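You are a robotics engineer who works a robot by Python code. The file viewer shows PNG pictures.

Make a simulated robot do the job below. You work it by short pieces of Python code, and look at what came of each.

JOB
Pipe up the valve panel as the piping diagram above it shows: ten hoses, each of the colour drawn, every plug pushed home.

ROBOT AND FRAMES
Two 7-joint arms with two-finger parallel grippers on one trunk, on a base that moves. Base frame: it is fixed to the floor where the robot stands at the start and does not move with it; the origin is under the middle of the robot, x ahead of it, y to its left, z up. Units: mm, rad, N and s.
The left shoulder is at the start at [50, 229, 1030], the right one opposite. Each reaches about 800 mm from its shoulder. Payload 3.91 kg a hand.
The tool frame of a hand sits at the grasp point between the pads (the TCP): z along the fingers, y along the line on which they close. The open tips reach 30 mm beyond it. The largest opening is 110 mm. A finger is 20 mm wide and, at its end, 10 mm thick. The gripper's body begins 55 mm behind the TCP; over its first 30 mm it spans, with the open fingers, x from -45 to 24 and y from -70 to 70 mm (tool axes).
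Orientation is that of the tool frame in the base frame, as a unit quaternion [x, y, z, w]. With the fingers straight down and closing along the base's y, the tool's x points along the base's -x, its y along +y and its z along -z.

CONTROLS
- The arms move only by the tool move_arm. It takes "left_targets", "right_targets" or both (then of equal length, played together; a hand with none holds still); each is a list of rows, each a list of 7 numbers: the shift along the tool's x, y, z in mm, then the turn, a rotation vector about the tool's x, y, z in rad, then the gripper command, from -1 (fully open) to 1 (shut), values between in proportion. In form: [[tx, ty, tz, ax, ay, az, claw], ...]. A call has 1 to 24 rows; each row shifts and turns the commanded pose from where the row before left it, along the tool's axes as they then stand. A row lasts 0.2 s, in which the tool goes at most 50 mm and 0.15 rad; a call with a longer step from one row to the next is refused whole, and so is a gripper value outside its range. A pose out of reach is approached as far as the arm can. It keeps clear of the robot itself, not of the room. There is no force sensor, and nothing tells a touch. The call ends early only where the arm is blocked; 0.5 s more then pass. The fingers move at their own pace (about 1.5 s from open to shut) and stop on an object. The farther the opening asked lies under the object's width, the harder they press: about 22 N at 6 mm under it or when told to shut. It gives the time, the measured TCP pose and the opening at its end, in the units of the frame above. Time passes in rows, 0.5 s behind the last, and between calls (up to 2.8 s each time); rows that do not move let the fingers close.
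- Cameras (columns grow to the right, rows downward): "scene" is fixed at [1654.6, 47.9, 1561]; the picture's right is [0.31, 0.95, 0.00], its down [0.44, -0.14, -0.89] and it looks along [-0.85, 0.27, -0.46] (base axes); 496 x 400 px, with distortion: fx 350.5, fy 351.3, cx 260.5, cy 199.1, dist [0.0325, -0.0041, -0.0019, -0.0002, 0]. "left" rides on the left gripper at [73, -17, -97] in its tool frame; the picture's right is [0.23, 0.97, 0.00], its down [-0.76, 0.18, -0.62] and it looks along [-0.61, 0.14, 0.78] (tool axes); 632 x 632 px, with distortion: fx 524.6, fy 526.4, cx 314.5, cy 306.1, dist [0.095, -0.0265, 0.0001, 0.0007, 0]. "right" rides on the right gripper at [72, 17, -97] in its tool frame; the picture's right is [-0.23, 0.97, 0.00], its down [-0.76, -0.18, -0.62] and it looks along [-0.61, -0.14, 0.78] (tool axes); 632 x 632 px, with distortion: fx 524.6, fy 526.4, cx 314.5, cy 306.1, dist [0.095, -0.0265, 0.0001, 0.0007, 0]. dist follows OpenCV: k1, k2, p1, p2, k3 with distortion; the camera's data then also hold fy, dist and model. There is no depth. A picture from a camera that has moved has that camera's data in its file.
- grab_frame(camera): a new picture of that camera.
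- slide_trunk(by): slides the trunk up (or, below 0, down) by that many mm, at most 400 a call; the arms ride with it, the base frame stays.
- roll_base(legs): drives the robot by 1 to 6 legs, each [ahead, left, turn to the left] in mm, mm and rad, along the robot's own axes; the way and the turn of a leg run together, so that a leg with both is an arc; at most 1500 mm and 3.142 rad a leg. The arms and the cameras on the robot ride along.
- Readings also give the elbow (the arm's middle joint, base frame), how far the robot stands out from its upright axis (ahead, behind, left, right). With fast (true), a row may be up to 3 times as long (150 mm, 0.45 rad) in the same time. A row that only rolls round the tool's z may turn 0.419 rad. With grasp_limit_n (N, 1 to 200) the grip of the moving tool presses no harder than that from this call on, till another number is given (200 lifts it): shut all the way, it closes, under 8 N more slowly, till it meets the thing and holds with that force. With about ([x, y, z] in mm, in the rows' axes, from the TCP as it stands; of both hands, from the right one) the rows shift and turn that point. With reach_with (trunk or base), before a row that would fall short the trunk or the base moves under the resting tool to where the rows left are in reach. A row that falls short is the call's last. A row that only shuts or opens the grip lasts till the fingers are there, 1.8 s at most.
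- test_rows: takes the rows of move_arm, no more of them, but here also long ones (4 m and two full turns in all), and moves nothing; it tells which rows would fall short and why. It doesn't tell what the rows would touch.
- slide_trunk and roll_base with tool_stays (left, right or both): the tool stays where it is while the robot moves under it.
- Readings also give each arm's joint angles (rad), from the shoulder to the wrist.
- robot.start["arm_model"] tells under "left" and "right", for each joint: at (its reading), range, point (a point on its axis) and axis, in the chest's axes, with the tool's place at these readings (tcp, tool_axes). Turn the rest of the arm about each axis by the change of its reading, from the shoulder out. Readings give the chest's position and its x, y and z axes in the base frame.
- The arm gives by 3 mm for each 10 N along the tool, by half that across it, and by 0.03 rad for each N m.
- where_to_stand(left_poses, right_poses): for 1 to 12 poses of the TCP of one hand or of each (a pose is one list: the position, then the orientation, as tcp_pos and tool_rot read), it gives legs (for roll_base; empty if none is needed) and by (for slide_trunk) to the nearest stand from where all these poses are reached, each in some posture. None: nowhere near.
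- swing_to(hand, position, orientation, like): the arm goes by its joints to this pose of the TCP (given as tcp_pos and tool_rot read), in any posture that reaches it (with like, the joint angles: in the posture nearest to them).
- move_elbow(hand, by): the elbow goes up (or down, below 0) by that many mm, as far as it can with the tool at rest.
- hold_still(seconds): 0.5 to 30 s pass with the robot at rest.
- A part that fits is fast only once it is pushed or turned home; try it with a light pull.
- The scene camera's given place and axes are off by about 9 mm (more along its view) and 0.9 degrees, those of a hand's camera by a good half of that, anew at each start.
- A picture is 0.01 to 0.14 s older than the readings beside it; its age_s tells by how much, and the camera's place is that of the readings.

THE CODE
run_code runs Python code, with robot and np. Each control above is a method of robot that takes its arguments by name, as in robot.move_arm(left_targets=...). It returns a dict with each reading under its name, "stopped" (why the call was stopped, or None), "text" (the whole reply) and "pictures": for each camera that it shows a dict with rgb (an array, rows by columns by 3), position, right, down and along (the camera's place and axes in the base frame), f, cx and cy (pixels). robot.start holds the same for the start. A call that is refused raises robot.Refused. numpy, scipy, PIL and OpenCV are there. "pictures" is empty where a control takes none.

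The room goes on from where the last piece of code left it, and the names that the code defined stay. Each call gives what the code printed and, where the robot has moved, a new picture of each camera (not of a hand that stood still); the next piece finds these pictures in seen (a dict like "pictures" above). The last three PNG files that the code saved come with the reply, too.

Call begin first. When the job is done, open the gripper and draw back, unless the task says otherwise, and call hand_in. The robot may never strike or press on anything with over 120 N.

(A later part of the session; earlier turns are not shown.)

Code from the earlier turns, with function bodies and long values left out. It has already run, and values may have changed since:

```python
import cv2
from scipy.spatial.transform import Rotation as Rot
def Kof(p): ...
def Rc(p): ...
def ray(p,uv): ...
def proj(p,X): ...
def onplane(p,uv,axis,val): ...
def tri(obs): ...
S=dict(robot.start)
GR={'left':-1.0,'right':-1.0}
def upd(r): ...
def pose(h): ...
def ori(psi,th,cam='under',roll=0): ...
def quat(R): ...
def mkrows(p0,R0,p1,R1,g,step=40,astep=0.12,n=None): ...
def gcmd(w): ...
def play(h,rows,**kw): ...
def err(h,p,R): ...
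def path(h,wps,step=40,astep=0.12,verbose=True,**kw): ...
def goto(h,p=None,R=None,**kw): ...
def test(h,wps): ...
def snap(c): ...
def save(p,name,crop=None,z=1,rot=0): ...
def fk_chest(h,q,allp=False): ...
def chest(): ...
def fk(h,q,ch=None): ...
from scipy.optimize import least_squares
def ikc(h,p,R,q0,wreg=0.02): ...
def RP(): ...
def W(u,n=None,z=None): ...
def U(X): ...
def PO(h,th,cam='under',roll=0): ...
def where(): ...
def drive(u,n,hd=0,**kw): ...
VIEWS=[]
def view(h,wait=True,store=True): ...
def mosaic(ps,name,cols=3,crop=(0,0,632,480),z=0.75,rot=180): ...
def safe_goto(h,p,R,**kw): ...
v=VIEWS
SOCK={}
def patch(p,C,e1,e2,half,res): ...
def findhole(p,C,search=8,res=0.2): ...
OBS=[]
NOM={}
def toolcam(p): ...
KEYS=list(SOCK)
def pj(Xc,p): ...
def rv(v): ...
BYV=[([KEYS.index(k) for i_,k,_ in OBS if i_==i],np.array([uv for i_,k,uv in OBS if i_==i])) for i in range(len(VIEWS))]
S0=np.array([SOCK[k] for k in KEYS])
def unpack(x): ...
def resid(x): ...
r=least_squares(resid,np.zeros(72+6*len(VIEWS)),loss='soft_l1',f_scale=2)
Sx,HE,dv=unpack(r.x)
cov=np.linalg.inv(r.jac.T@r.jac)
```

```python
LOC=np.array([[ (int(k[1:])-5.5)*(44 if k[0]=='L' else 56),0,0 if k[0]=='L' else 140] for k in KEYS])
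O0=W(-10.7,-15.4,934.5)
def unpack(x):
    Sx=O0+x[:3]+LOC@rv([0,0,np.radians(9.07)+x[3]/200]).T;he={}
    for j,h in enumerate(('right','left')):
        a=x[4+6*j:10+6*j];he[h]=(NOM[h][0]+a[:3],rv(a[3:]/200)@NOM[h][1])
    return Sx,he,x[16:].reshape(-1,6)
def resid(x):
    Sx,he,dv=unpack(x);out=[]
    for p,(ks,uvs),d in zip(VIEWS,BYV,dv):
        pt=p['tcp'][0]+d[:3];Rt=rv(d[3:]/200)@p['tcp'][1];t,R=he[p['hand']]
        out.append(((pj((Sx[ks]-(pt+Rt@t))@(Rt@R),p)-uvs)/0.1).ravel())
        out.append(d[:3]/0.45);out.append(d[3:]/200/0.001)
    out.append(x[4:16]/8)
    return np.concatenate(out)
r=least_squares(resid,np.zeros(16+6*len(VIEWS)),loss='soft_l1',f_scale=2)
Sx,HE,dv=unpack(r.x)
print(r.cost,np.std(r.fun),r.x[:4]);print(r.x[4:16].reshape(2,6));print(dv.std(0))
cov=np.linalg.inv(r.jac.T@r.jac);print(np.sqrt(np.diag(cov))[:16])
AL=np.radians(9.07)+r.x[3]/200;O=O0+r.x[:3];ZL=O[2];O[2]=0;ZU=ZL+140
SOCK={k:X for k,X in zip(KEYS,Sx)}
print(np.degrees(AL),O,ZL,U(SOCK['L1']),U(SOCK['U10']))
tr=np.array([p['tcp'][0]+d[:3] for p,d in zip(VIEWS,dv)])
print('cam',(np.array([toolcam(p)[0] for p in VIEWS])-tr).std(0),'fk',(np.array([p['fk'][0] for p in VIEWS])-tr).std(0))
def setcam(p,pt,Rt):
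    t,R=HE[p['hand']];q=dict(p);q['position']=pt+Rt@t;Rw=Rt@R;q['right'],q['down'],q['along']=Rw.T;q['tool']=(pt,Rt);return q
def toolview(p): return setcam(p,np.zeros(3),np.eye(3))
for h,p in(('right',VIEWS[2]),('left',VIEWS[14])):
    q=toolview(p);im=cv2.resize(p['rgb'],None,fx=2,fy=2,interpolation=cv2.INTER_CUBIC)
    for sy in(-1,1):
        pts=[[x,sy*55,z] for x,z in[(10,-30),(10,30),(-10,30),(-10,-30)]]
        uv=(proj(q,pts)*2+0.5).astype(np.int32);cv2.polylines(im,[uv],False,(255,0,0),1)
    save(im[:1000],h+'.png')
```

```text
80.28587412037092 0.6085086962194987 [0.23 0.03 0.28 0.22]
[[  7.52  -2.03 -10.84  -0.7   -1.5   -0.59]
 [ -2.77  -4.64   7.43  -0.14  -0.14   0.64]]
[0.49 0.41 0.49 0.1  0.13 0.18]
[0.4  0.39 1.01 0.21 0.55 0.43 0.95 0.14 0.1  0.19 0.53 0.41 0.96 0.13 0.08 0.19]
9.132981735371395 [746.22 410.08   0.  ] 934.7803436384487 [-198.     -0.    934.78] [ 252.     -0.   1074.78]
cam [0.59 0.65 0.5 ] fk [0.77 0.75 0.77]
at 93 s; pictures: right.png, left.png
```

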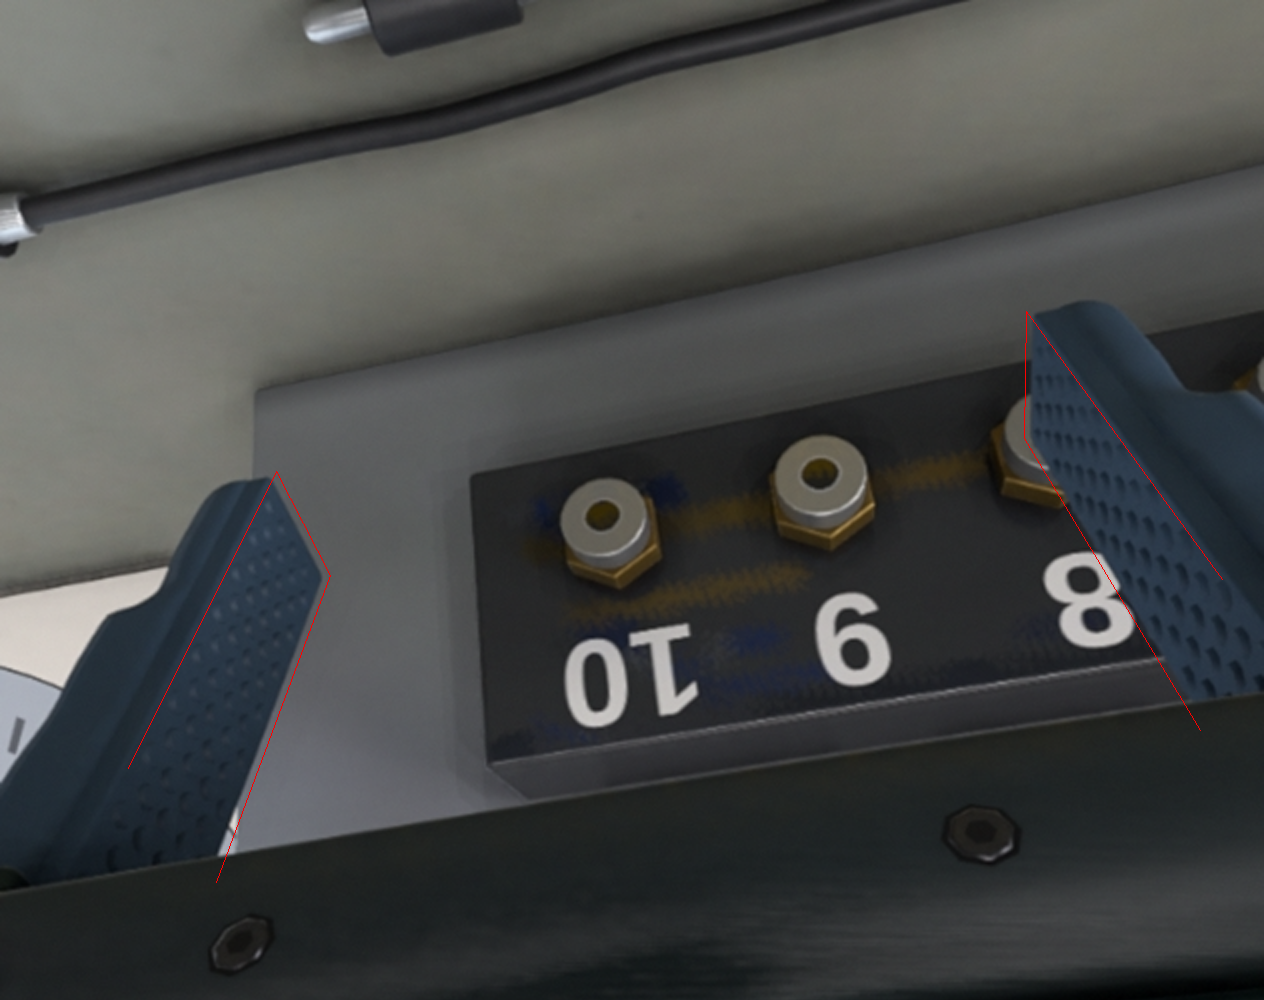

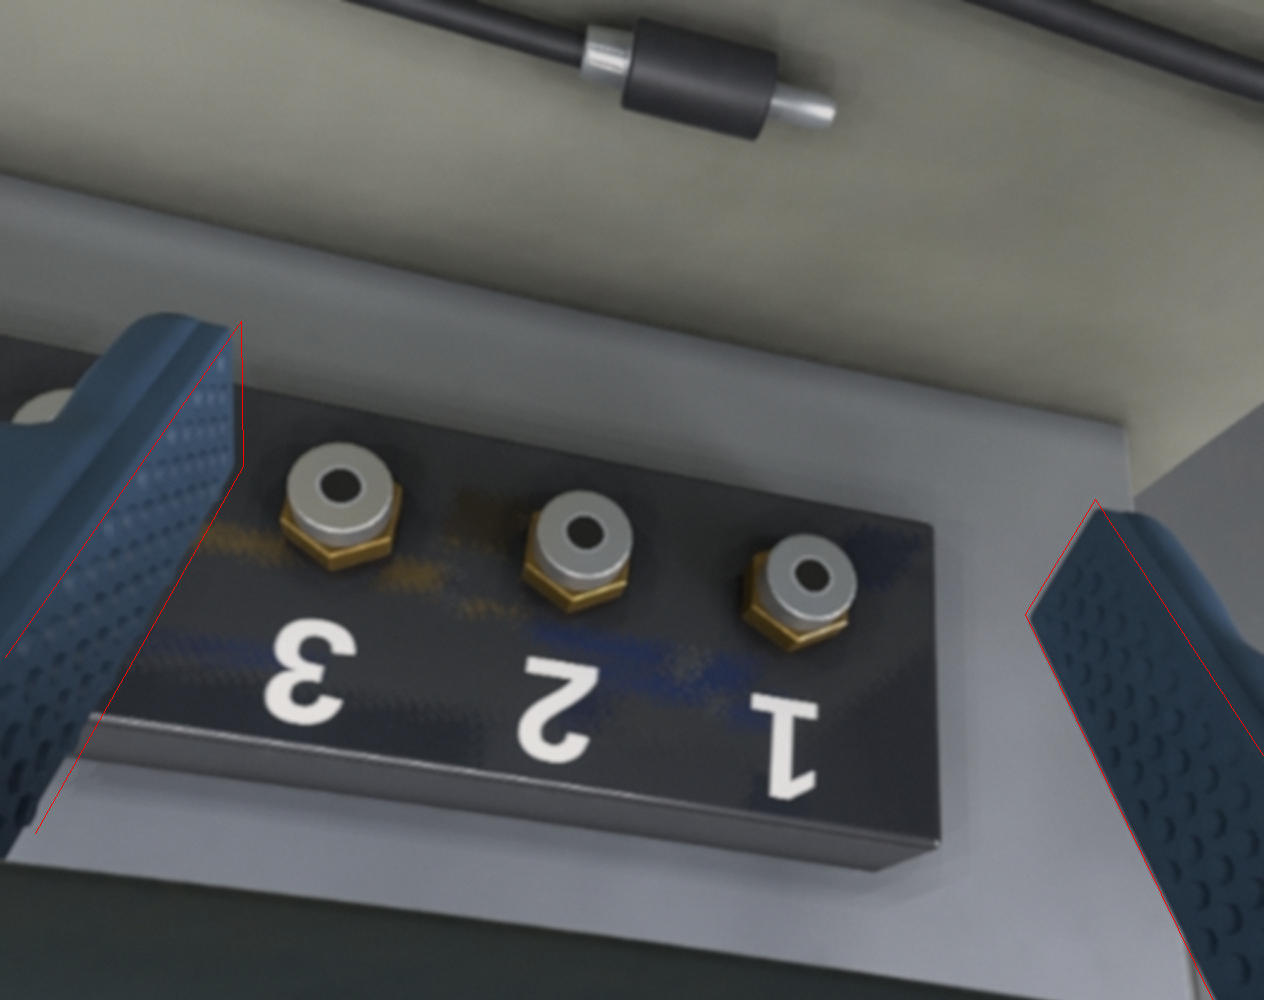

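```python
VR=[setcam(p,p['tcp'][0]+d[:3],rv(d[3:]/200)@p['tcp'][1]) for p,d in zip(VIEWS,dv)]
def fuse(p):
    a=p['tcp'];b=toolcam(p);c=p['fk']
    pt=0.5*a[0]+0.3*b[0]+0.2*c[0];Rt=Rot.from_matrix([a[1],b[1],c[1]]).mean().as_matrix()
    return setcam(p,pt,Rt)
print((np.array([fuse(p)['tool'][0] for p in VIEWS])-tr).std(0))
def ortho(p,C,e1,e2,hw,hh,res):
    A,B=np.meshgrid(np.arange(-hw,hw,res),np.arange(-hh,hh,res))
    X=np.array(C)+A.reshape(-1,1)*e1+B.reshape(-1,1)*e2
    c=(X-p['position'])@Rc(p);bad=(c[:,2]<10)|(np.abs(c[:,0])>0.9*c[:,2])|(np.abs(c[:,1])>0.9*c[:,2]);c[bad]=[0,0,1]
    uv=pj(c,p);uv[bad]=-10;uv=uv.reshape(A.shape+(2,)).astype(np.float32)
    return cv2.remap(p['rgb'],uv[...,0],uv[...,1],cv2.INTER_CUBIC,borderValue=0)
def grid(im,c1,c2,hw,hh,res,step,s2=-1):
    im=np.ascontiguousarray(im);ov=im.copy()
    for a in np.arange(np.ceil((c1-hw)/step)*step,c1+hw,step):
        x=int(round((a-c1+hw)/res));cv2.line(ov,(x,0),(x,im.shape[0]),(255,60,60),1);cv2.putText(im,'%d'%a,(x+2,12),0,0.4,(255,255,0),1);cv2.putText(ov,'%d'%a,(x+2,12),0,0.4,(255,255,0),1)
    for b in np.arange(np.ceil((c2-hh)/step)*step,c2+hh,step):
        y=int(round((s2*(b-c2)+hh)/res));cv2.line(ov,(0,y),(im.shape[1],y),(255,60,60),1);cv2.putText(im,'%d'%b,(2,y-2),0,0.4,(255,255,0),1);cv2.putText(ov,'%d'%b,(2,y-2),0,0.4,(255,255,0),1)
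    return cv2.addWeighted(im,0.6,ov,0.4,0)
def top(p,u,n,z,hw=60,hh=40,res=0.2,step=10):
    return grid(ortho(p,W(u,n,z),RP()[:,0],-RP()[:,1],hw,hh,res),u,n,hw,hh,res,step)
def stack(ims,name,cols=2):
    hh=max(i.shape[0] for i in ims);w=max(i.shape[1] for i in ims);M=np.zeros((hh*((len(ims)+cols-1)//cols),w*min(cols,len(ims)),3),np.uint8)
    for i,im in enumerate(ims): M[hh*(i//cols):hh*(i//cols)+im.shape[0],w*(i%cols):w*(i%cols)+im.shape[1]]=im
    save(M,name)
print('panel corner R',U(onplane(VR[2],(128,196),2,850)),U(onplane(VR[11],(135,37),2,850)),tri([(VR[2],(128,196)),(VR[11],(135,37))]))
print('block corner',U(tri([(VR[2],(235.5,237)),(VR[11],(240,61))])[0]),U(tri([(VR[2],(244,381.5)),(VR[11],(241,141))])[0]))
stack([top(VR[i],-170,-45,857,60,40,0.2) for i in(14,16,17,8,7,12)],'a.png')
```

```text
[0.3  0.29 0.3 ]
panel corner R [299.94  45.11 850.  ] [298.71  44.55 850.  ] (array([1034.14,  500.09,  851.8 ]), [0.3, 0.3])
block corner [229.2   14.23 910.13] [229.36  14.83 977.86]
at 93 s; pictures: a.png
```

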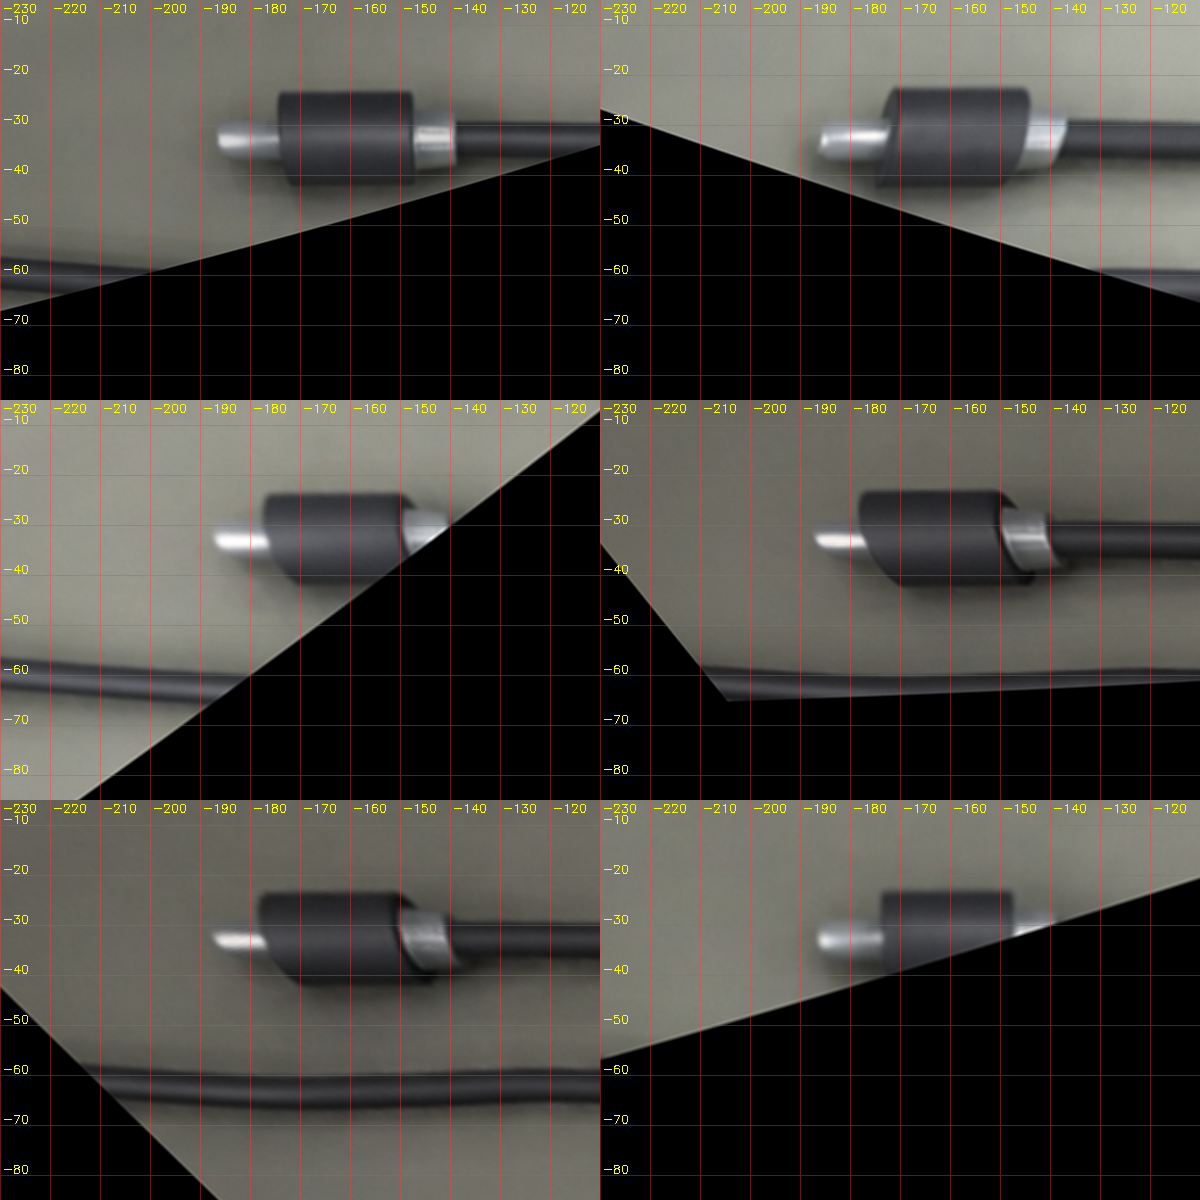

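```python
ZP=858.0
def look(h): return fuse(view(h,store=False))
def fmask(p):
    q=toolview(p);m=np.full((632,632),255,np.uint8);w=p['w']/2
    line={'right':[(0,438),(632,342)],'left':[(0,426),(632,512)]}[p['hand']]
    cv2.fillPoly(m,[np.array(line+[(632,632),(0,632)],np.int32)],0)
    for sy in(-1,1):
        pts=np.array([[x,sy*y,z] for x in(-12,12) for y,z in[(w-1,32),(w+12,32),(w-1,-40),(w+32,-40),(w+22,8)]],float)
        cv2.fillConvexPoly(m,cv2.convexHull(pj((pts-q['position'])@Rc(q),q).astype(np.int32)),0)
    m[:2]=0;m[:,:2]=0;m[:,-2:]=0
    return m
def topmap(ps,u=0,n=-170,z=ZP,hw=400,hh=230,res=0.55,step=50):
    out=None
    for p in ps:
        im=ortho(p,W(u,n,z),RP()[:,0],-RP()[:,1],hw,hh,res);q=dict(p);d=cv2.distanceTransform(fmask(p),cv2.DIST_L2,3);q['rgb']=d
        m=ortho(q,W(u,n,z),RP()[:,0],-RP()[:,1],hw,hh,res)
        if out is None: out=im*0;best=m*0+1
        k=m>best;out[k]=im[k];best[k]=m[k]
    return grid(out,u,n,hw,hh,res,step)
def survey(us=(230,80),z=1230,n=-230,th=88):
    ps=[]
    for h,sg in(('left',-1),('right',1)):
        for u in us[::-1]:
            if safe_goto(h,W(sg*u,n,z),PO(0,th),verbose=False): ps.append(look(h))
    return ps
MP=survey()
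save(topmap(MP),'a.png');where()
```

```text
chest [  14.83 -683.19 1130.8 ] hd 0.14377461104129452
left [-231.41 -229.05 1230.1 ] elbow [-399.98 -454.15 1302.9 ] [2.353, 0.707, -1.817, 1.403, 2.087, -1.908, 0.707] 110.1
right [ 230.72 -229.2  1228.3 ] elbow [ 417.07 -442.89 1312.4 ] [2.349, 0.651, -1.806, 1.414, 2.117, -1.883, 0.787] 110.2
at 101 s; pictures: scene, right, left, a.png
```

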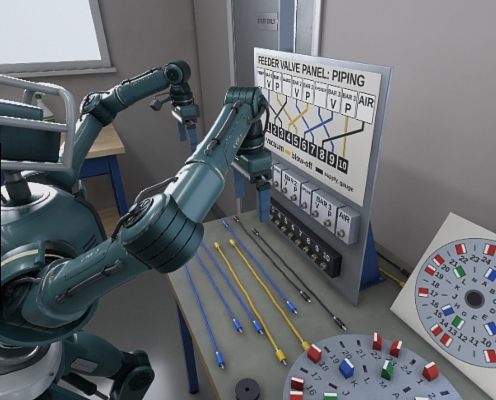

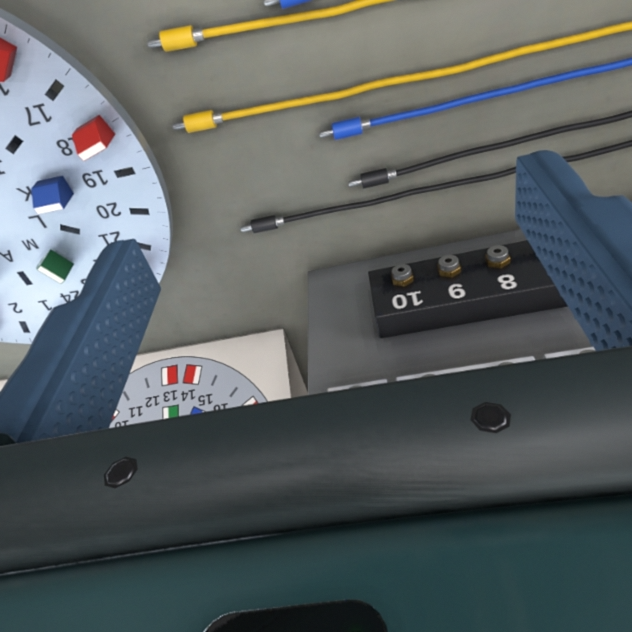

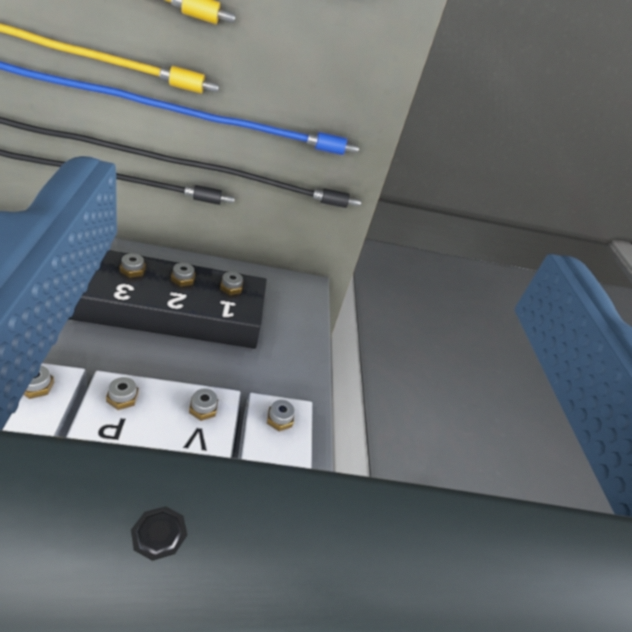

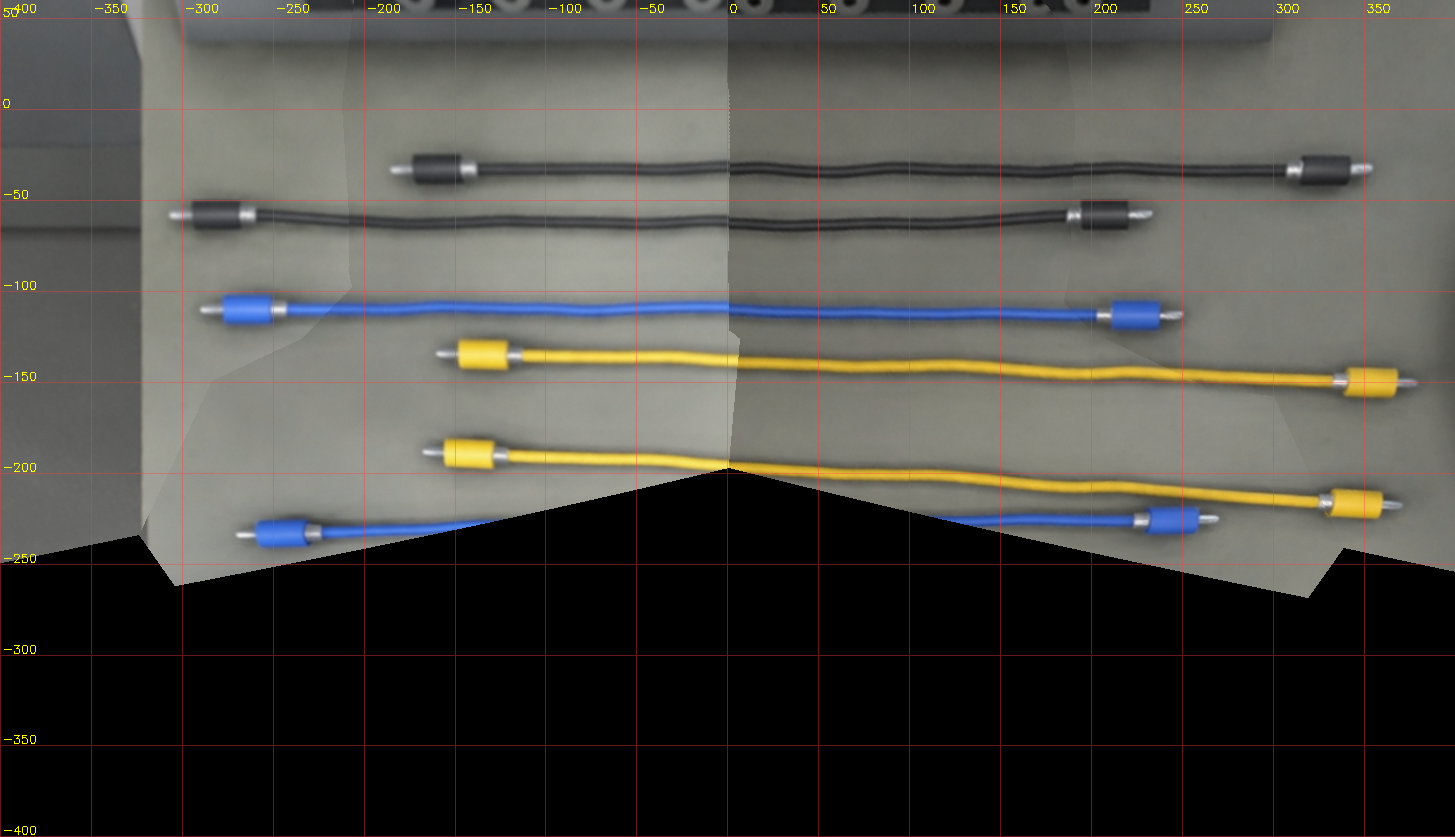

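```python
TH=68.
def grasp_pose(u,n,hd,th=None,clear=1.5,zp=None,back=12.):
    th=TH if th is None else th;zp=ZP if zp is None else zp
    t=np.radians(th);R=PO(hd,th);d=np.array([-np.sin(np.radians(hd)),np.cos(np.radians(hd)),0])
    z=zp-8+clear+30*np.sin(t)+10*np.cos(t)
    return W(np.array([u,n,z])-d*back),R
def ikw(h,p,R,q0=None,ch=None):
    c,Rch=ch or chest();q,e,ea,pts,m=ikc(h,Rch.T@(p-c),Rch.T@R,S[h+'_joint angles'] if q0 is None else q0,0.004)
    return q,round(e,1),round(ea,1),round(m,2),U(c+Rch@pts[3])
for h in('left','right'):
    for (u,n,hd) in[(-264,-110,90),(-160,-32,90),(-246,-232,90),(200,-110,-90),(330,-110,-90),(-198,-13,0),(198,-13,0)]:
        p,R=grasp_pose(u,n,hd);print(h,(u,n,hd),*ikw(h,p,R))
p,R=grasp_pose(-264,-110,90)
print(test('left',[(p+[0,0,120],R),(p,R)]))
```

```text
left (-264, -110, 90) [ 1.6   0.49 -1.88  1.18  1.41 -1.56  2.27] 0.0 0.0 0.45 [-344.06 -351.57 1133.09]
left (-160, -32, 90) [ 1.45 -0.14 -1.59  0.18  1.19 -1.55  1.91] 5.4 1.5 0.14 [-152.74 -331.43 1094.95]
left (-246, -232, 90) [ 1.67  0.71 -1.93  1.8   1.4  -1.61  2.66] 0.1 0.0 0.34 [-403.86 -388.33 1148.27]
left (200, -110, -90) [ 1.43 -0.4  -1.56  0.32  1.76 -1.18 -0.91] 8.5 2.2 0.0 [ -75.45 -358.7  1091.57]
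left (330, -110, -90) [ 1.39 -0.4  -1.57  0.58  1.62 -0.91 -0.63] 66.6 14.3 0.0 [ -75.44 -360.48 1080.66]
left (-198, -13, 0) [ 1.4   0.5  -1.5   1.09  1.22 -1.18  0.64] 0.0 0.0 0.83 [-346.46 -356.46 1084.85]
left (198, -13, 0) [ 1.41 -0.4  -1.57  0.45  1.13 -1.03  0.93] 47.4 10.9 0.0 [ -75.45 -359.47 1086.5 ]
right (-264, -110, 90) [ 1.4  -0.4  -1.57  0.52  1.67 -0.98 -0.7 ] 46.8 10.7 0.0 [ 103.51 -359.31 1084.73]
right (-160, -32, 90) [ 1.43 -0.4  -1.55  0.18  1.79 -1.08 -1.05] 42.1 10.2 0.0 [ 103.52 -358.14 1092.3 ]
right (-246, -232, 90) [ 1.39 -0.38 -1.56  0.83  1.54 -1.15 -0.4 ] 0.4 0.1 0.03 [ 110.72 -356.52 1080.19]
right (200, -110, -90) [ 1.61  0.27 -1.91  1.09  1.49 -1.58  2.39] 0.0 0.0 0.43 [ 308.21 -328.84 1136.2 ]
right (330, -110, -90) [ 1.59  0.57 -1.86  1.19  1.38 -1.55  2.22] 0.0 0.0 0.46 [ 395.36 -361.56 1130.67]
right (-198, -13, 0) [ 1.4  -0.4  -1.57  0.49  1.11 -1.    0.98] 60.1 13.5 0.0 [ 103.51 -359.31 1084.68]
right (198, -13, 0) [ 1.41  0.45 -1.51  1.08  1.2  -1.19  0.69] 0.0 0.0 0.82 [ 359.96 -348.21 1085.28]
every row is in reach
at 101 s; pictures: scene
```

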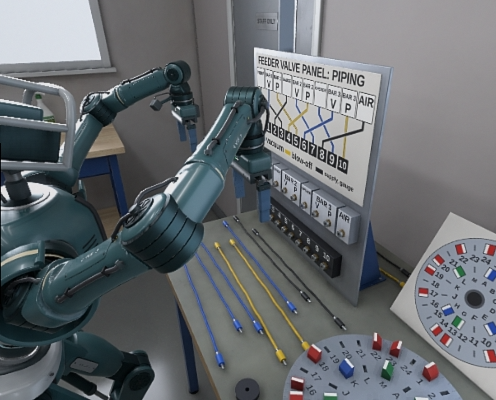

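```python
def grip(h,w,n=1,**kw):
    GR[h]=gcmd(w) if w>0 else 1.0
    r=play(h,[[0,0,0,0,0,0,GR[h]]]*n,**kw);return S[h+'_width']
def aim(h,cam,target,roll=0,off=(0,0)):
    """tool pose so that the hand camera stands at cam (base) and sees target near picture row 230; camera under"""
    d=np.array(target,float)-cam;d/=np.linalg.norm(d);t,Rm=HE[h]
    dt=Rm@np.array([off[0],-0.12+off[1],1.]);dt/=np.linalg.norm(dt)
    yt=np.array([0,1.,0]);yt=yt-dt*(yt@dt);yt/=np.linalg.norm(yt)
    yw=np.cross([0,0,1.],d);yw/=np.linalg.norm(yw)
    R=np.array([d,yw,np.cross(d,yw)]).T@np.array([dt,yt,np.cross(dt,yt)]);R=rv(d*np.radians(roll))@R
    return cam-R@t,R
goto('left',W(-120,-250,1050),PO(0,TH));goto('right',W(230,-250,1130),PO(0,62))
drive(0,-625)
print(grip('left',28))
goto('left',W(-120,-170,1020),PO(0,TH))
p,R=aim('right',W(260,-230,1100),W(-120,-200,1110));print(U(p))
safe_goto('right',p,R)
q=look('right');pl,Rl=pose('left')
im=ortho(q,pl+Rl@[0,0,-90],-Rl[:,0],Rl[:,2],130,140,0.4)
save(grid(im,0,-90,130,140,0.4,20,1),'a.png');where()
```

```text
left at [669.5, 145.5, 1048.7] err [ 2.08  1.3  -1.3 ] [ 0.02 -0.11  0.35] w 110.1
right at [1011.5, 201.6, 1131.5] err [-1.49  1.85  1.5 ] [ 0.01 -0.23  0.17] w 110.2
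chest [   0.39 -626.18 1130.7 ] hd 0.14377461104129452
left [-133.02 -193.51 1049.9 ] elbow [-410.82 -366.61 1274.1 ] [2.204, 0.684, -1.953, 2.089, 1.634, -1.283, 1.361] 110.1
right [ 213.93 -191.26 1130.8 ] elbow [ 469.39 -429.32 1260.  ] [2.339, 0.955, -1.866, 2.089, 1.681, -1.442, 1.101] 110.2
27.7
left at [655.1, 224.5, 1019.7] err [ 0.37  1.32 -0.3 ] [-0.23 -0.1  -0.22] w 27.7
[ 125.77 -219.71 1115.44]
right at [905.5, 213.4, 1115.0] err [ 0.23  0.28 -0.44] [0.11 0.04 0.24] w 110.2
chest [   0.67 -626.32 1127.1 ] hd 0.14377461104129452
left [-119.93 -168.78 1019.6 ] elbow [-394.15 -346.71 1258.3 ] [2.119, 0.616, -1.976, 2.007, 1.567, -1.232, 1.358] 27.7
right [ 126.22 -219.59 1114.9 ] elbow [ 498.16 -427.97 1160.7 ] [1.808, 1.117, -1.587, 1.948, 2.538, -0.99, -0.962] 110.2
at 111 s; pictures: scene, right, left, a.png
```

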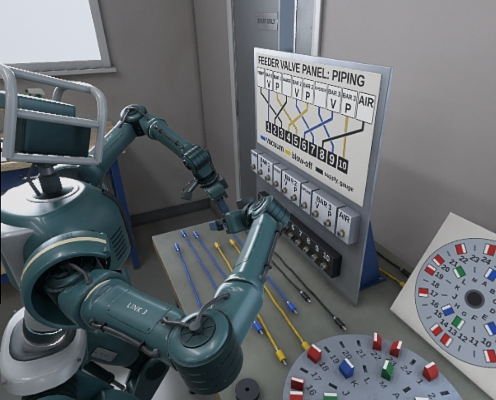

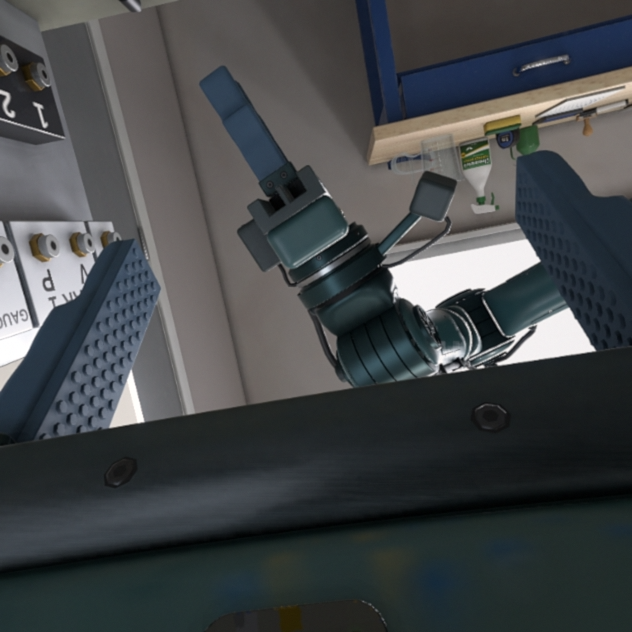

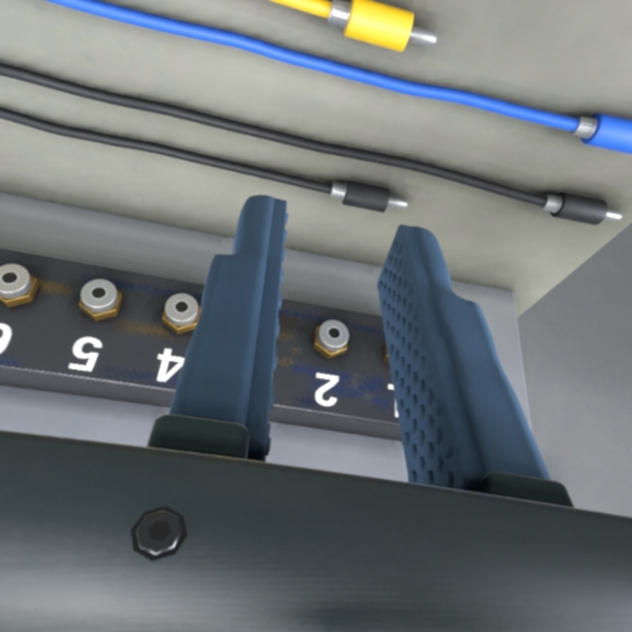

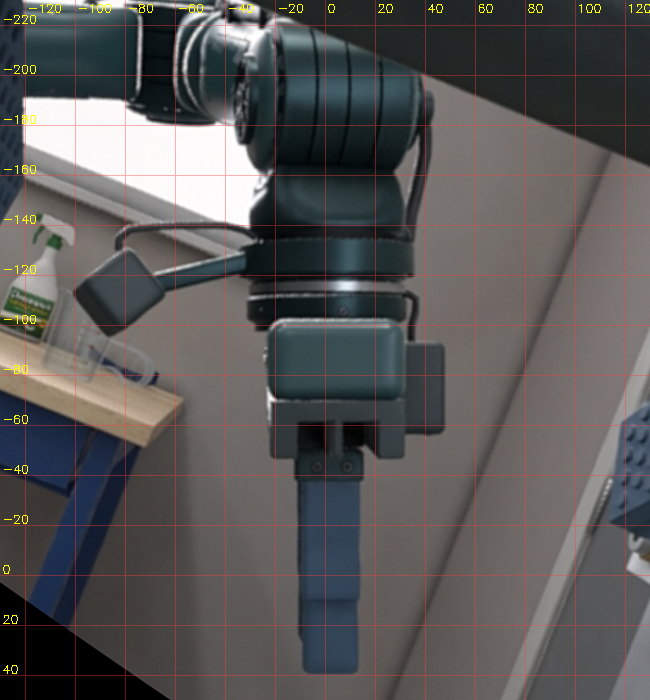

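```python
from scipy.optimize import minimize
from scipy.ndimage import map_coordinates
def pjw(p,X): return pj((np.atleast_2d(X)-p['position'])@Rc(p),p)
def circ(C,a,r,n=36):
    e1=np.cross(a,[0.01,0.02,1]);e1/=np.linalg.norm(e1);e2=np.cross(a,e1);t=np.linspace(0,2*np.pi,n,endpoint=False)
    return C+r*(np.outer(np.cos(t),e1)+np.outer(np.sin(t),e2))
PARTS={'body':[(-13,8),(13,8)],'spig':[(13,3),(23.5,3),(25.2,2.3),(26,1.2)],'ferr':[(-21,4.5),(-13,4.5)]}
def hull(p,C,a,part):
    uv=pjw(p,np.vstack([circ(C+a*s,a,r) for s,r in PARTS[part]])).astype(np.float32)
    return cv2.convexHull(uv)[:,0,:].astype(float)
def resample(H,n):
    Hc=np.vstack([H,H[:1]]);d=np.r_[0,np.cumsum(np.linalg.norm(np.diff(Hc,axis=0),axis=1))];t=(np.arange(n)+.5)*d[-1]/n
    f=lambda t:np.c_[np.interp(t%d[-1],d,Hc[:,0]),np.interp(t%d[-1],d,Hc[:,1])]
    P_=f(t);T=f(t+0.7)-f(t-0.7);T/=np.linalg.norm(T,axis=1)[:,None]+1e-9;N=np.c_[T[:,1],-T[:,0]]
    N*=np.sign(((P_-H.mean(0))*N).sum(1))[:,None];return P_,N
def samp(im,uv): return cv2.remap(im,uv[:,0].astype(np.float32)[None],uv[:,1].astype(np.float32)[None],cv2.INTER_LINEAR)[0]
def plugscore(p,ims,m,C,a,d):
    tot=0
    for part,n,wt in(('body',64,1),('spig',24,0.5),('ferr',16,0.3)):
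        P_,N=resample(hull(p,C,a,part),n);g=np.linalg.norm(samp(ims,P_+N*d)-samp(ims,P_-N*d),axis=1)
        tot+=wt*np.sum(np.sqrt(g+4)*(samp(m,P_)>128))/64
    return tot
def axis(hd,pit=0):
    h,t=np.radians(hd),np.radians(pit);return RP()@np.array([-np.sin(h)*np.cos(t),np.cos(h)*np.cos(t),np.sin(t)])
def fit_table(ps,u,n,hd,z=None,rng=6,free_z=False):
    z=ZP if z is None else z;ms=[fmask(p) for p in ps];best=None;x=np.array([u,n,hd/3,z,0.])
    for sig,d in((2.0,2.5),(0.8,1.2)):
        ims=[cv2.GaussianBlur(p['rgb'].astype(np.float32),(0,0),sig) for p in ps]
        def f(y):
            y=np.r_[y,x[len(y):]];return -sum(plugscore(p,im,m,W(y[0],y[1],y[3]),axis(y[2]*3,y[4]*3),d) for p,im,m in zip(ps,ims,ms))/len(ps)
        if sig==2.0:
            g=np.arange(-rng,rng+.1,2);c=[(f([u+a,n+b,hd/3]),a,b) for a in g for b in g];_,a,b=min(c);x[:2]+=[a,b]
        k=5 if free_z else 3
        r=minimize(f,x[:k],method='Nelder-Mead',options=dict(initial_simplex=np.vstack([x[:k],x[:k]+np.eye(k)*(1.2 if sig>1 else .5)]),xatol=0.03,fatol=1e-3));x[:k]=r.x
    return x*[1,1,3,1,3],-r.fun
def overlay(p,plugs,center,half=70,z=4,socks=(),rot=True):
    c=pjw(p,center)[0];x0,y0=int(c[0]-half),int(c[1]-half)
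    M=np.array([[z,0,-x0*z+(z-1)/2],[0,z,-y0*z+(z-1)/2]],float)
    im=cv2.warpAffine(p['rgb'],M,(int(2*half*z),int(2*half*z)),flags=cv2.INTER_CUBIC)
    tf=lambda uv:np.round((uv@M[:,:2].T+M[:,2])*16).astype(np.int32)
    for C,a in plugs:
        for part in PARTS: cv2.polylines(im,[tf(hull(p,C,a,part))],True,(255,40,40),1,cv2.LINE_AA,4)
    for k in socks:
        for r_ in(3.2,9): cv2.polylines(im,[tf(pjw(p,circ(SOCK[k],RP()[:,1],r_)))],True,(0,255,0),1,cv2.LINE_AA,4)
    return np.ascontiguousarray(im[::-1,::-1]) if rot else im
goto('right',W(200,-220,1100),PO(20,55))
pg,Rg=grasp_pose(-264.5,-110,90)
path('left',[(W(-220,-140,1000),PO(50,TH)),(pg+[0,0,70]-axis(90)*15,Rg)])
q1=look('left');x,s_=fit_table([q1],-264.5,-110,90);print(x,s_)
x2,s_=fit_table([q1,MP[0],MP[1]],-264.5,-110,90,free_z=True);print(x2,s_)
stack([overlay(q,[(W(x[0],x[1],x[3]),axis(x[2]))],W(x[0],x[1],x[3])) for q in(q1,MP[1])],'a.png');where()
```

```text
right at [979.1, 225.0, 1099.3] err [ 0.49  0.39 -0.7 ] [ 0.07 -0.19 -0.17] w 110.2
left at [528.9, 263.3, 951.3] err [-0.29 -0.47 -1.76] [-0.07 -0.02  0.12] w 27.7
[-263.14 -108.27   91.35  858.      0.  ] 7.31917142868042
[-264.48 -109.14   89.28  856.59   -2.77] 8.44238567352295
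chest [   0.76 -627.65 1130.2 ] hd 0.14377461104129452
left [-237.5  -110.68  951.5 ] elbow [-366.87 -313.11 1227.5 ] [1.958, 0.504, -2.164, 1.513, 1.698, -1.508, 2.457] 27.7
right [ 200.44 -219.78 1099.4 ] elbow [ 500.8  -456.96 1221.7 ] [2.25, 1.136, -1.815, 2.307, 1.574, -1.253, 0.867] 110.2
at 118 s; pictures: scene, right, left, a.png
```

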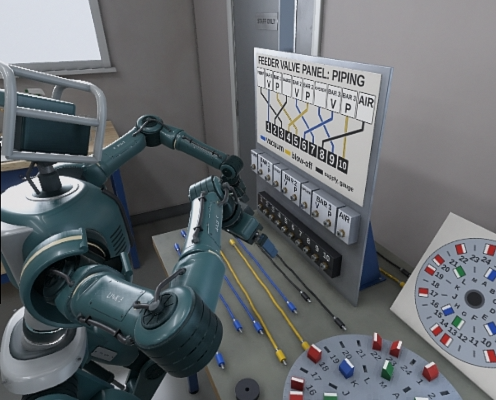

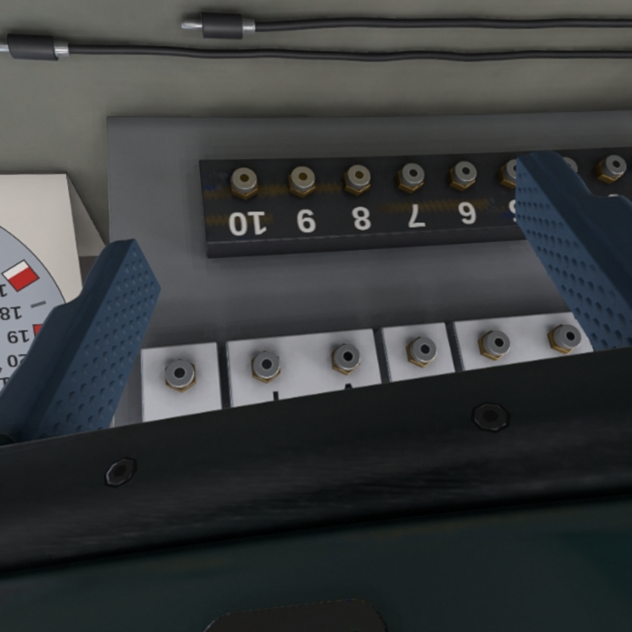

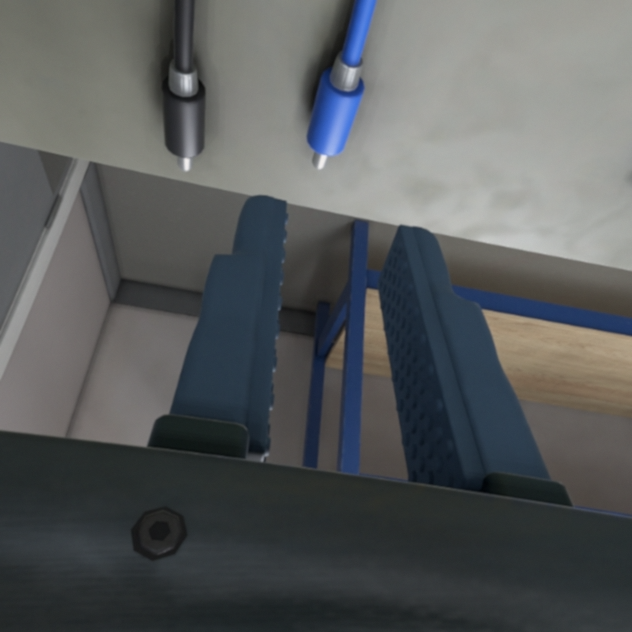

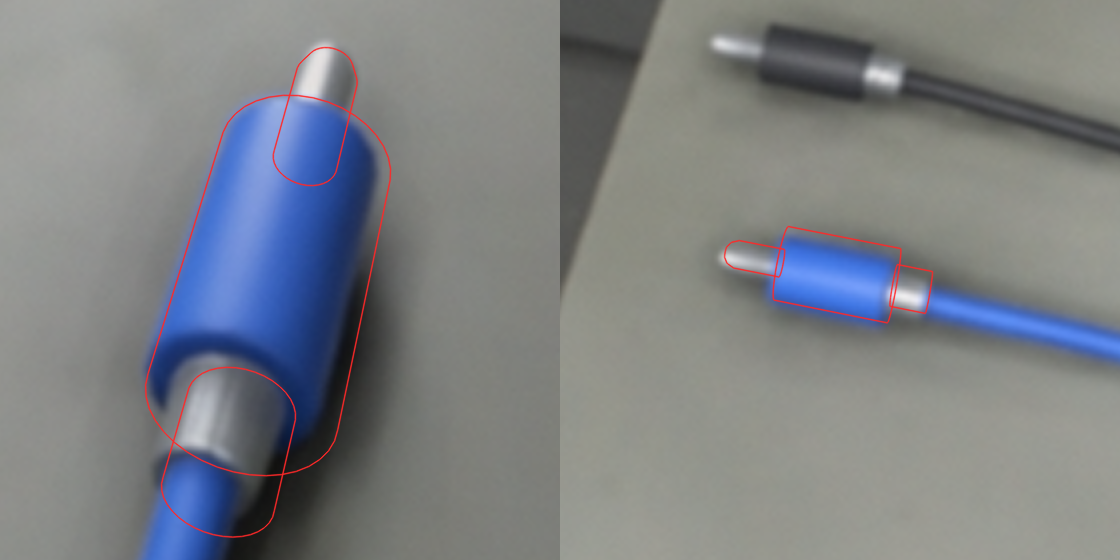

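```python
def setparts(rb,hl,sl,rs=3,rf=4.5,fl=8):
    PARTS.update({'body':[(-hl,rb),(hl,rb)],'spig':[(hl,rs),(hl+sl-2.5,rs),(hl+sl-0.8,rs*0.75),(hl+sl,rs*0.4)],'ferr':[(-hl-fl,rf),(-hl,rf)]})
def fitdims(ps,x0):
    ms=[fmask(p) for p in ps];ims=[cv2.GaussianBlur(p['rgb'].astype(np.float32),(0,0),0.8) for p in ps]
    def f(y):
        setparts(*y[5:]);return -sum(plugscore(p,im,m,W(y[0],y[1],y[3]),axis(y[2]*3,y[4]*3),1.0) for p,im,m in zip(ps,ims,ms))
    x=np.array(x0,float)
    for it in range(3):
        r=minimize(f,x,method='Nelder-Mead',options=dict(initial_simplex=np.vstack([x,x+np.eye(len(x))*.5]),xatol=0.03,fatol=1e-3,maxfev=700));x=r.x
    return x,-r.fun/len(ps)
xa,s_=fitdims([VR[i] for i in(14,16,17,8,7)],[-160.5,-32.5,30,857,0,7,13,13,3,4.5,8]);print(xa,s_)
ims=[overlay(VR[i],[(W(xa[0],xa[1],xa[3]),axis(xa[2]*3,xa[4]*3))],W(xa[0],xa[1],xa[3]),half=80,z=3.5) for i in(14,8)]
xb,s_=fitdims([q1,MP[0],MP[1]],[-264.5,-109.5,30,857,0,7,13,13,3,4.5,8]);print(xb,s_)
stack(ims+[overlay(q,[(W(xb[0],xb[1],xb[3]),axis(xb[2]*3,xb[4]*3))],W(xb[0],xb[1],xb[3])) for q in(q1,MP[1])],'a.png')
```

```text
[-160.28  -32.68   30.54  856.81    0.44    7.26   12.77   13.38    1.06    4.31    8.42] 8.36881103515625
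[-264.42 -109.26   30.34  856.89    0.61    7.29   12.83   12.88    1.48    1.38    8.15] 8.820359547932943
at 118 s; pictures: a.png
```

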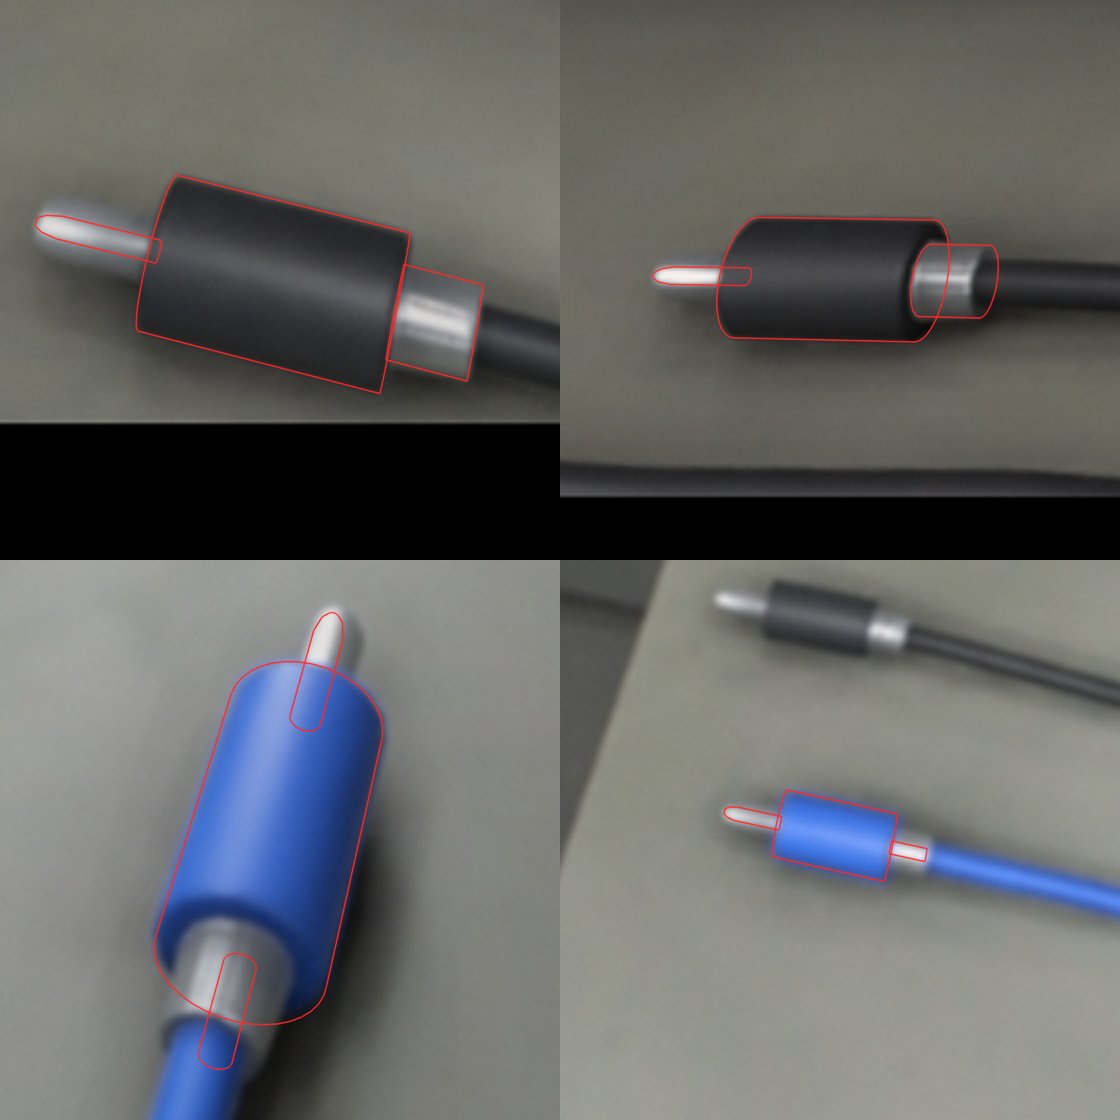

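```python
setparts(7.35,12.9,13,2.8,4.4,8.2);ZP=857.0
def est(h):
    a=pose(h);c=fk(h,S[h+'_joint angles']);return 0.7*a[0]+0.3*c[0],Rot.from_matrix([a[1],c[1]]).mean().as_matrix()
def rel(h,d,dR=None,step=10,pad=1,n=None,**kw):
    p0,R0=est(h);R1=R0 if dR is None else dR@R0
    rows=mkrows(p0,R0,p0+d,R1,GR[h],step,0.06,n)+[[0,0,0,0,0,0,GR[h]]]*pad
    return play(h,rows,**kw)
def fine(h,p,R,tol=0.7,it=3,step=10,verbose=True):
    for i in range(it):
        p0,R0=est(h);e=p-p0;ea=np.degrees(np.linalg.norm(Rot.from_matrix(R@R0.T).as_rotvec()))
        if i>0 and np.linalg.norm(e)<tol*1.5 and ea<0.6: break
        rel(h,e,R@R0.T,step=step)
        p0,R0=est(h)
        if verbose: print('  fine',h,(p0-p)@RP(),np.degrees(Rot.from_matrix(R0@R.T).as_rotvec())@RP())
pg,Rg=grasp_pose(-264.4,-109.3,91,clear=1.2)
fine('left',pg+[0,0,20],Rg,step=20)
q2=look('left');x,s_=fit_table([q2],-264.4,-109.3,91,rng=2);print(x,s_)
fine('left',pg,Rg,step=5)
q3=look('left');x,s_=fit_table([q3],-264.4,-109.3,91,rng=2);print(x,s_)
stack([overlay(q,[(W(x[0],x[1],x[3]),axis(x[2]))],W(x[0],x[1],x[3]),half=100,z=2.5) for q in(q2,q3)],'a.png')
```

```text
fine left [-1.52  0.69 -1.06] [-0.19 -0.03  0.2 ]
  fine left [ 1.11 -0.65  1.61] [-0.13 -0.    0.2 ]
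  fine left [ 0.81 -1.05  0.63] [ 0.28  0.11 -0.32]
[-264.8  -108.44   99.84  857.      0.  ] 7.54962682723999
  fine left [-0.98  1.76  0.67] [0.24 0.09 0.23]
  fine left [-0.62  0.08  0.05] [ 0.07 -0.24 -0.24]
[-266.37 -109.34   90.15  857.      0.  ] 8.779067039489746
at 123 s; pictures: scene, left, a.png
```

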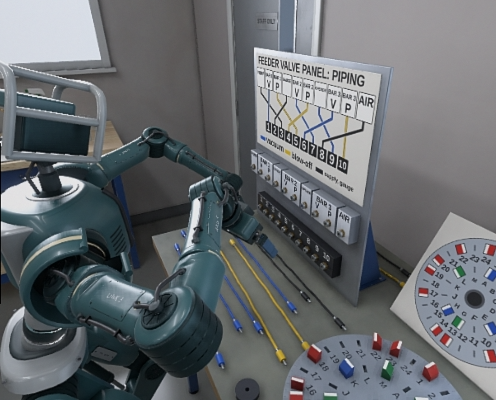

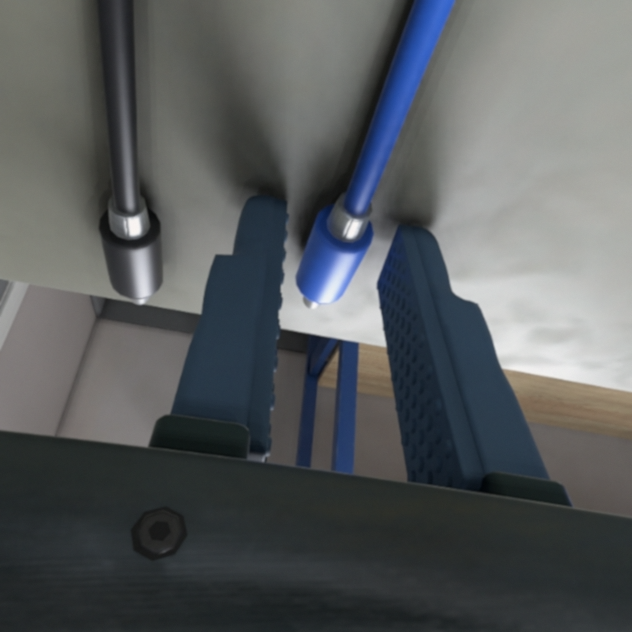

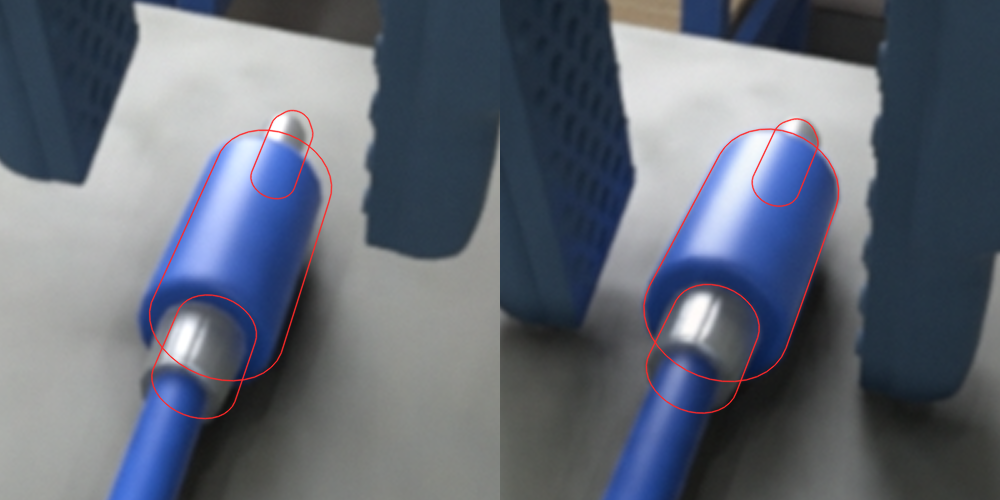

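```python
print(grip('left',0));upd(robot.hold_still(seconds=0.6));print(S['left_width'])
q4=look('left')
rel('left',np.array([0,0,60.]),step=15)
q5=look('left');print(S['left_width'])
mosaic([q4,q5],'a.png',crop=(230,130,450,350),z=2.5)
```

```text
13.0
13.0
13.0
at 127 s; pictures: scene, left, a.png
```

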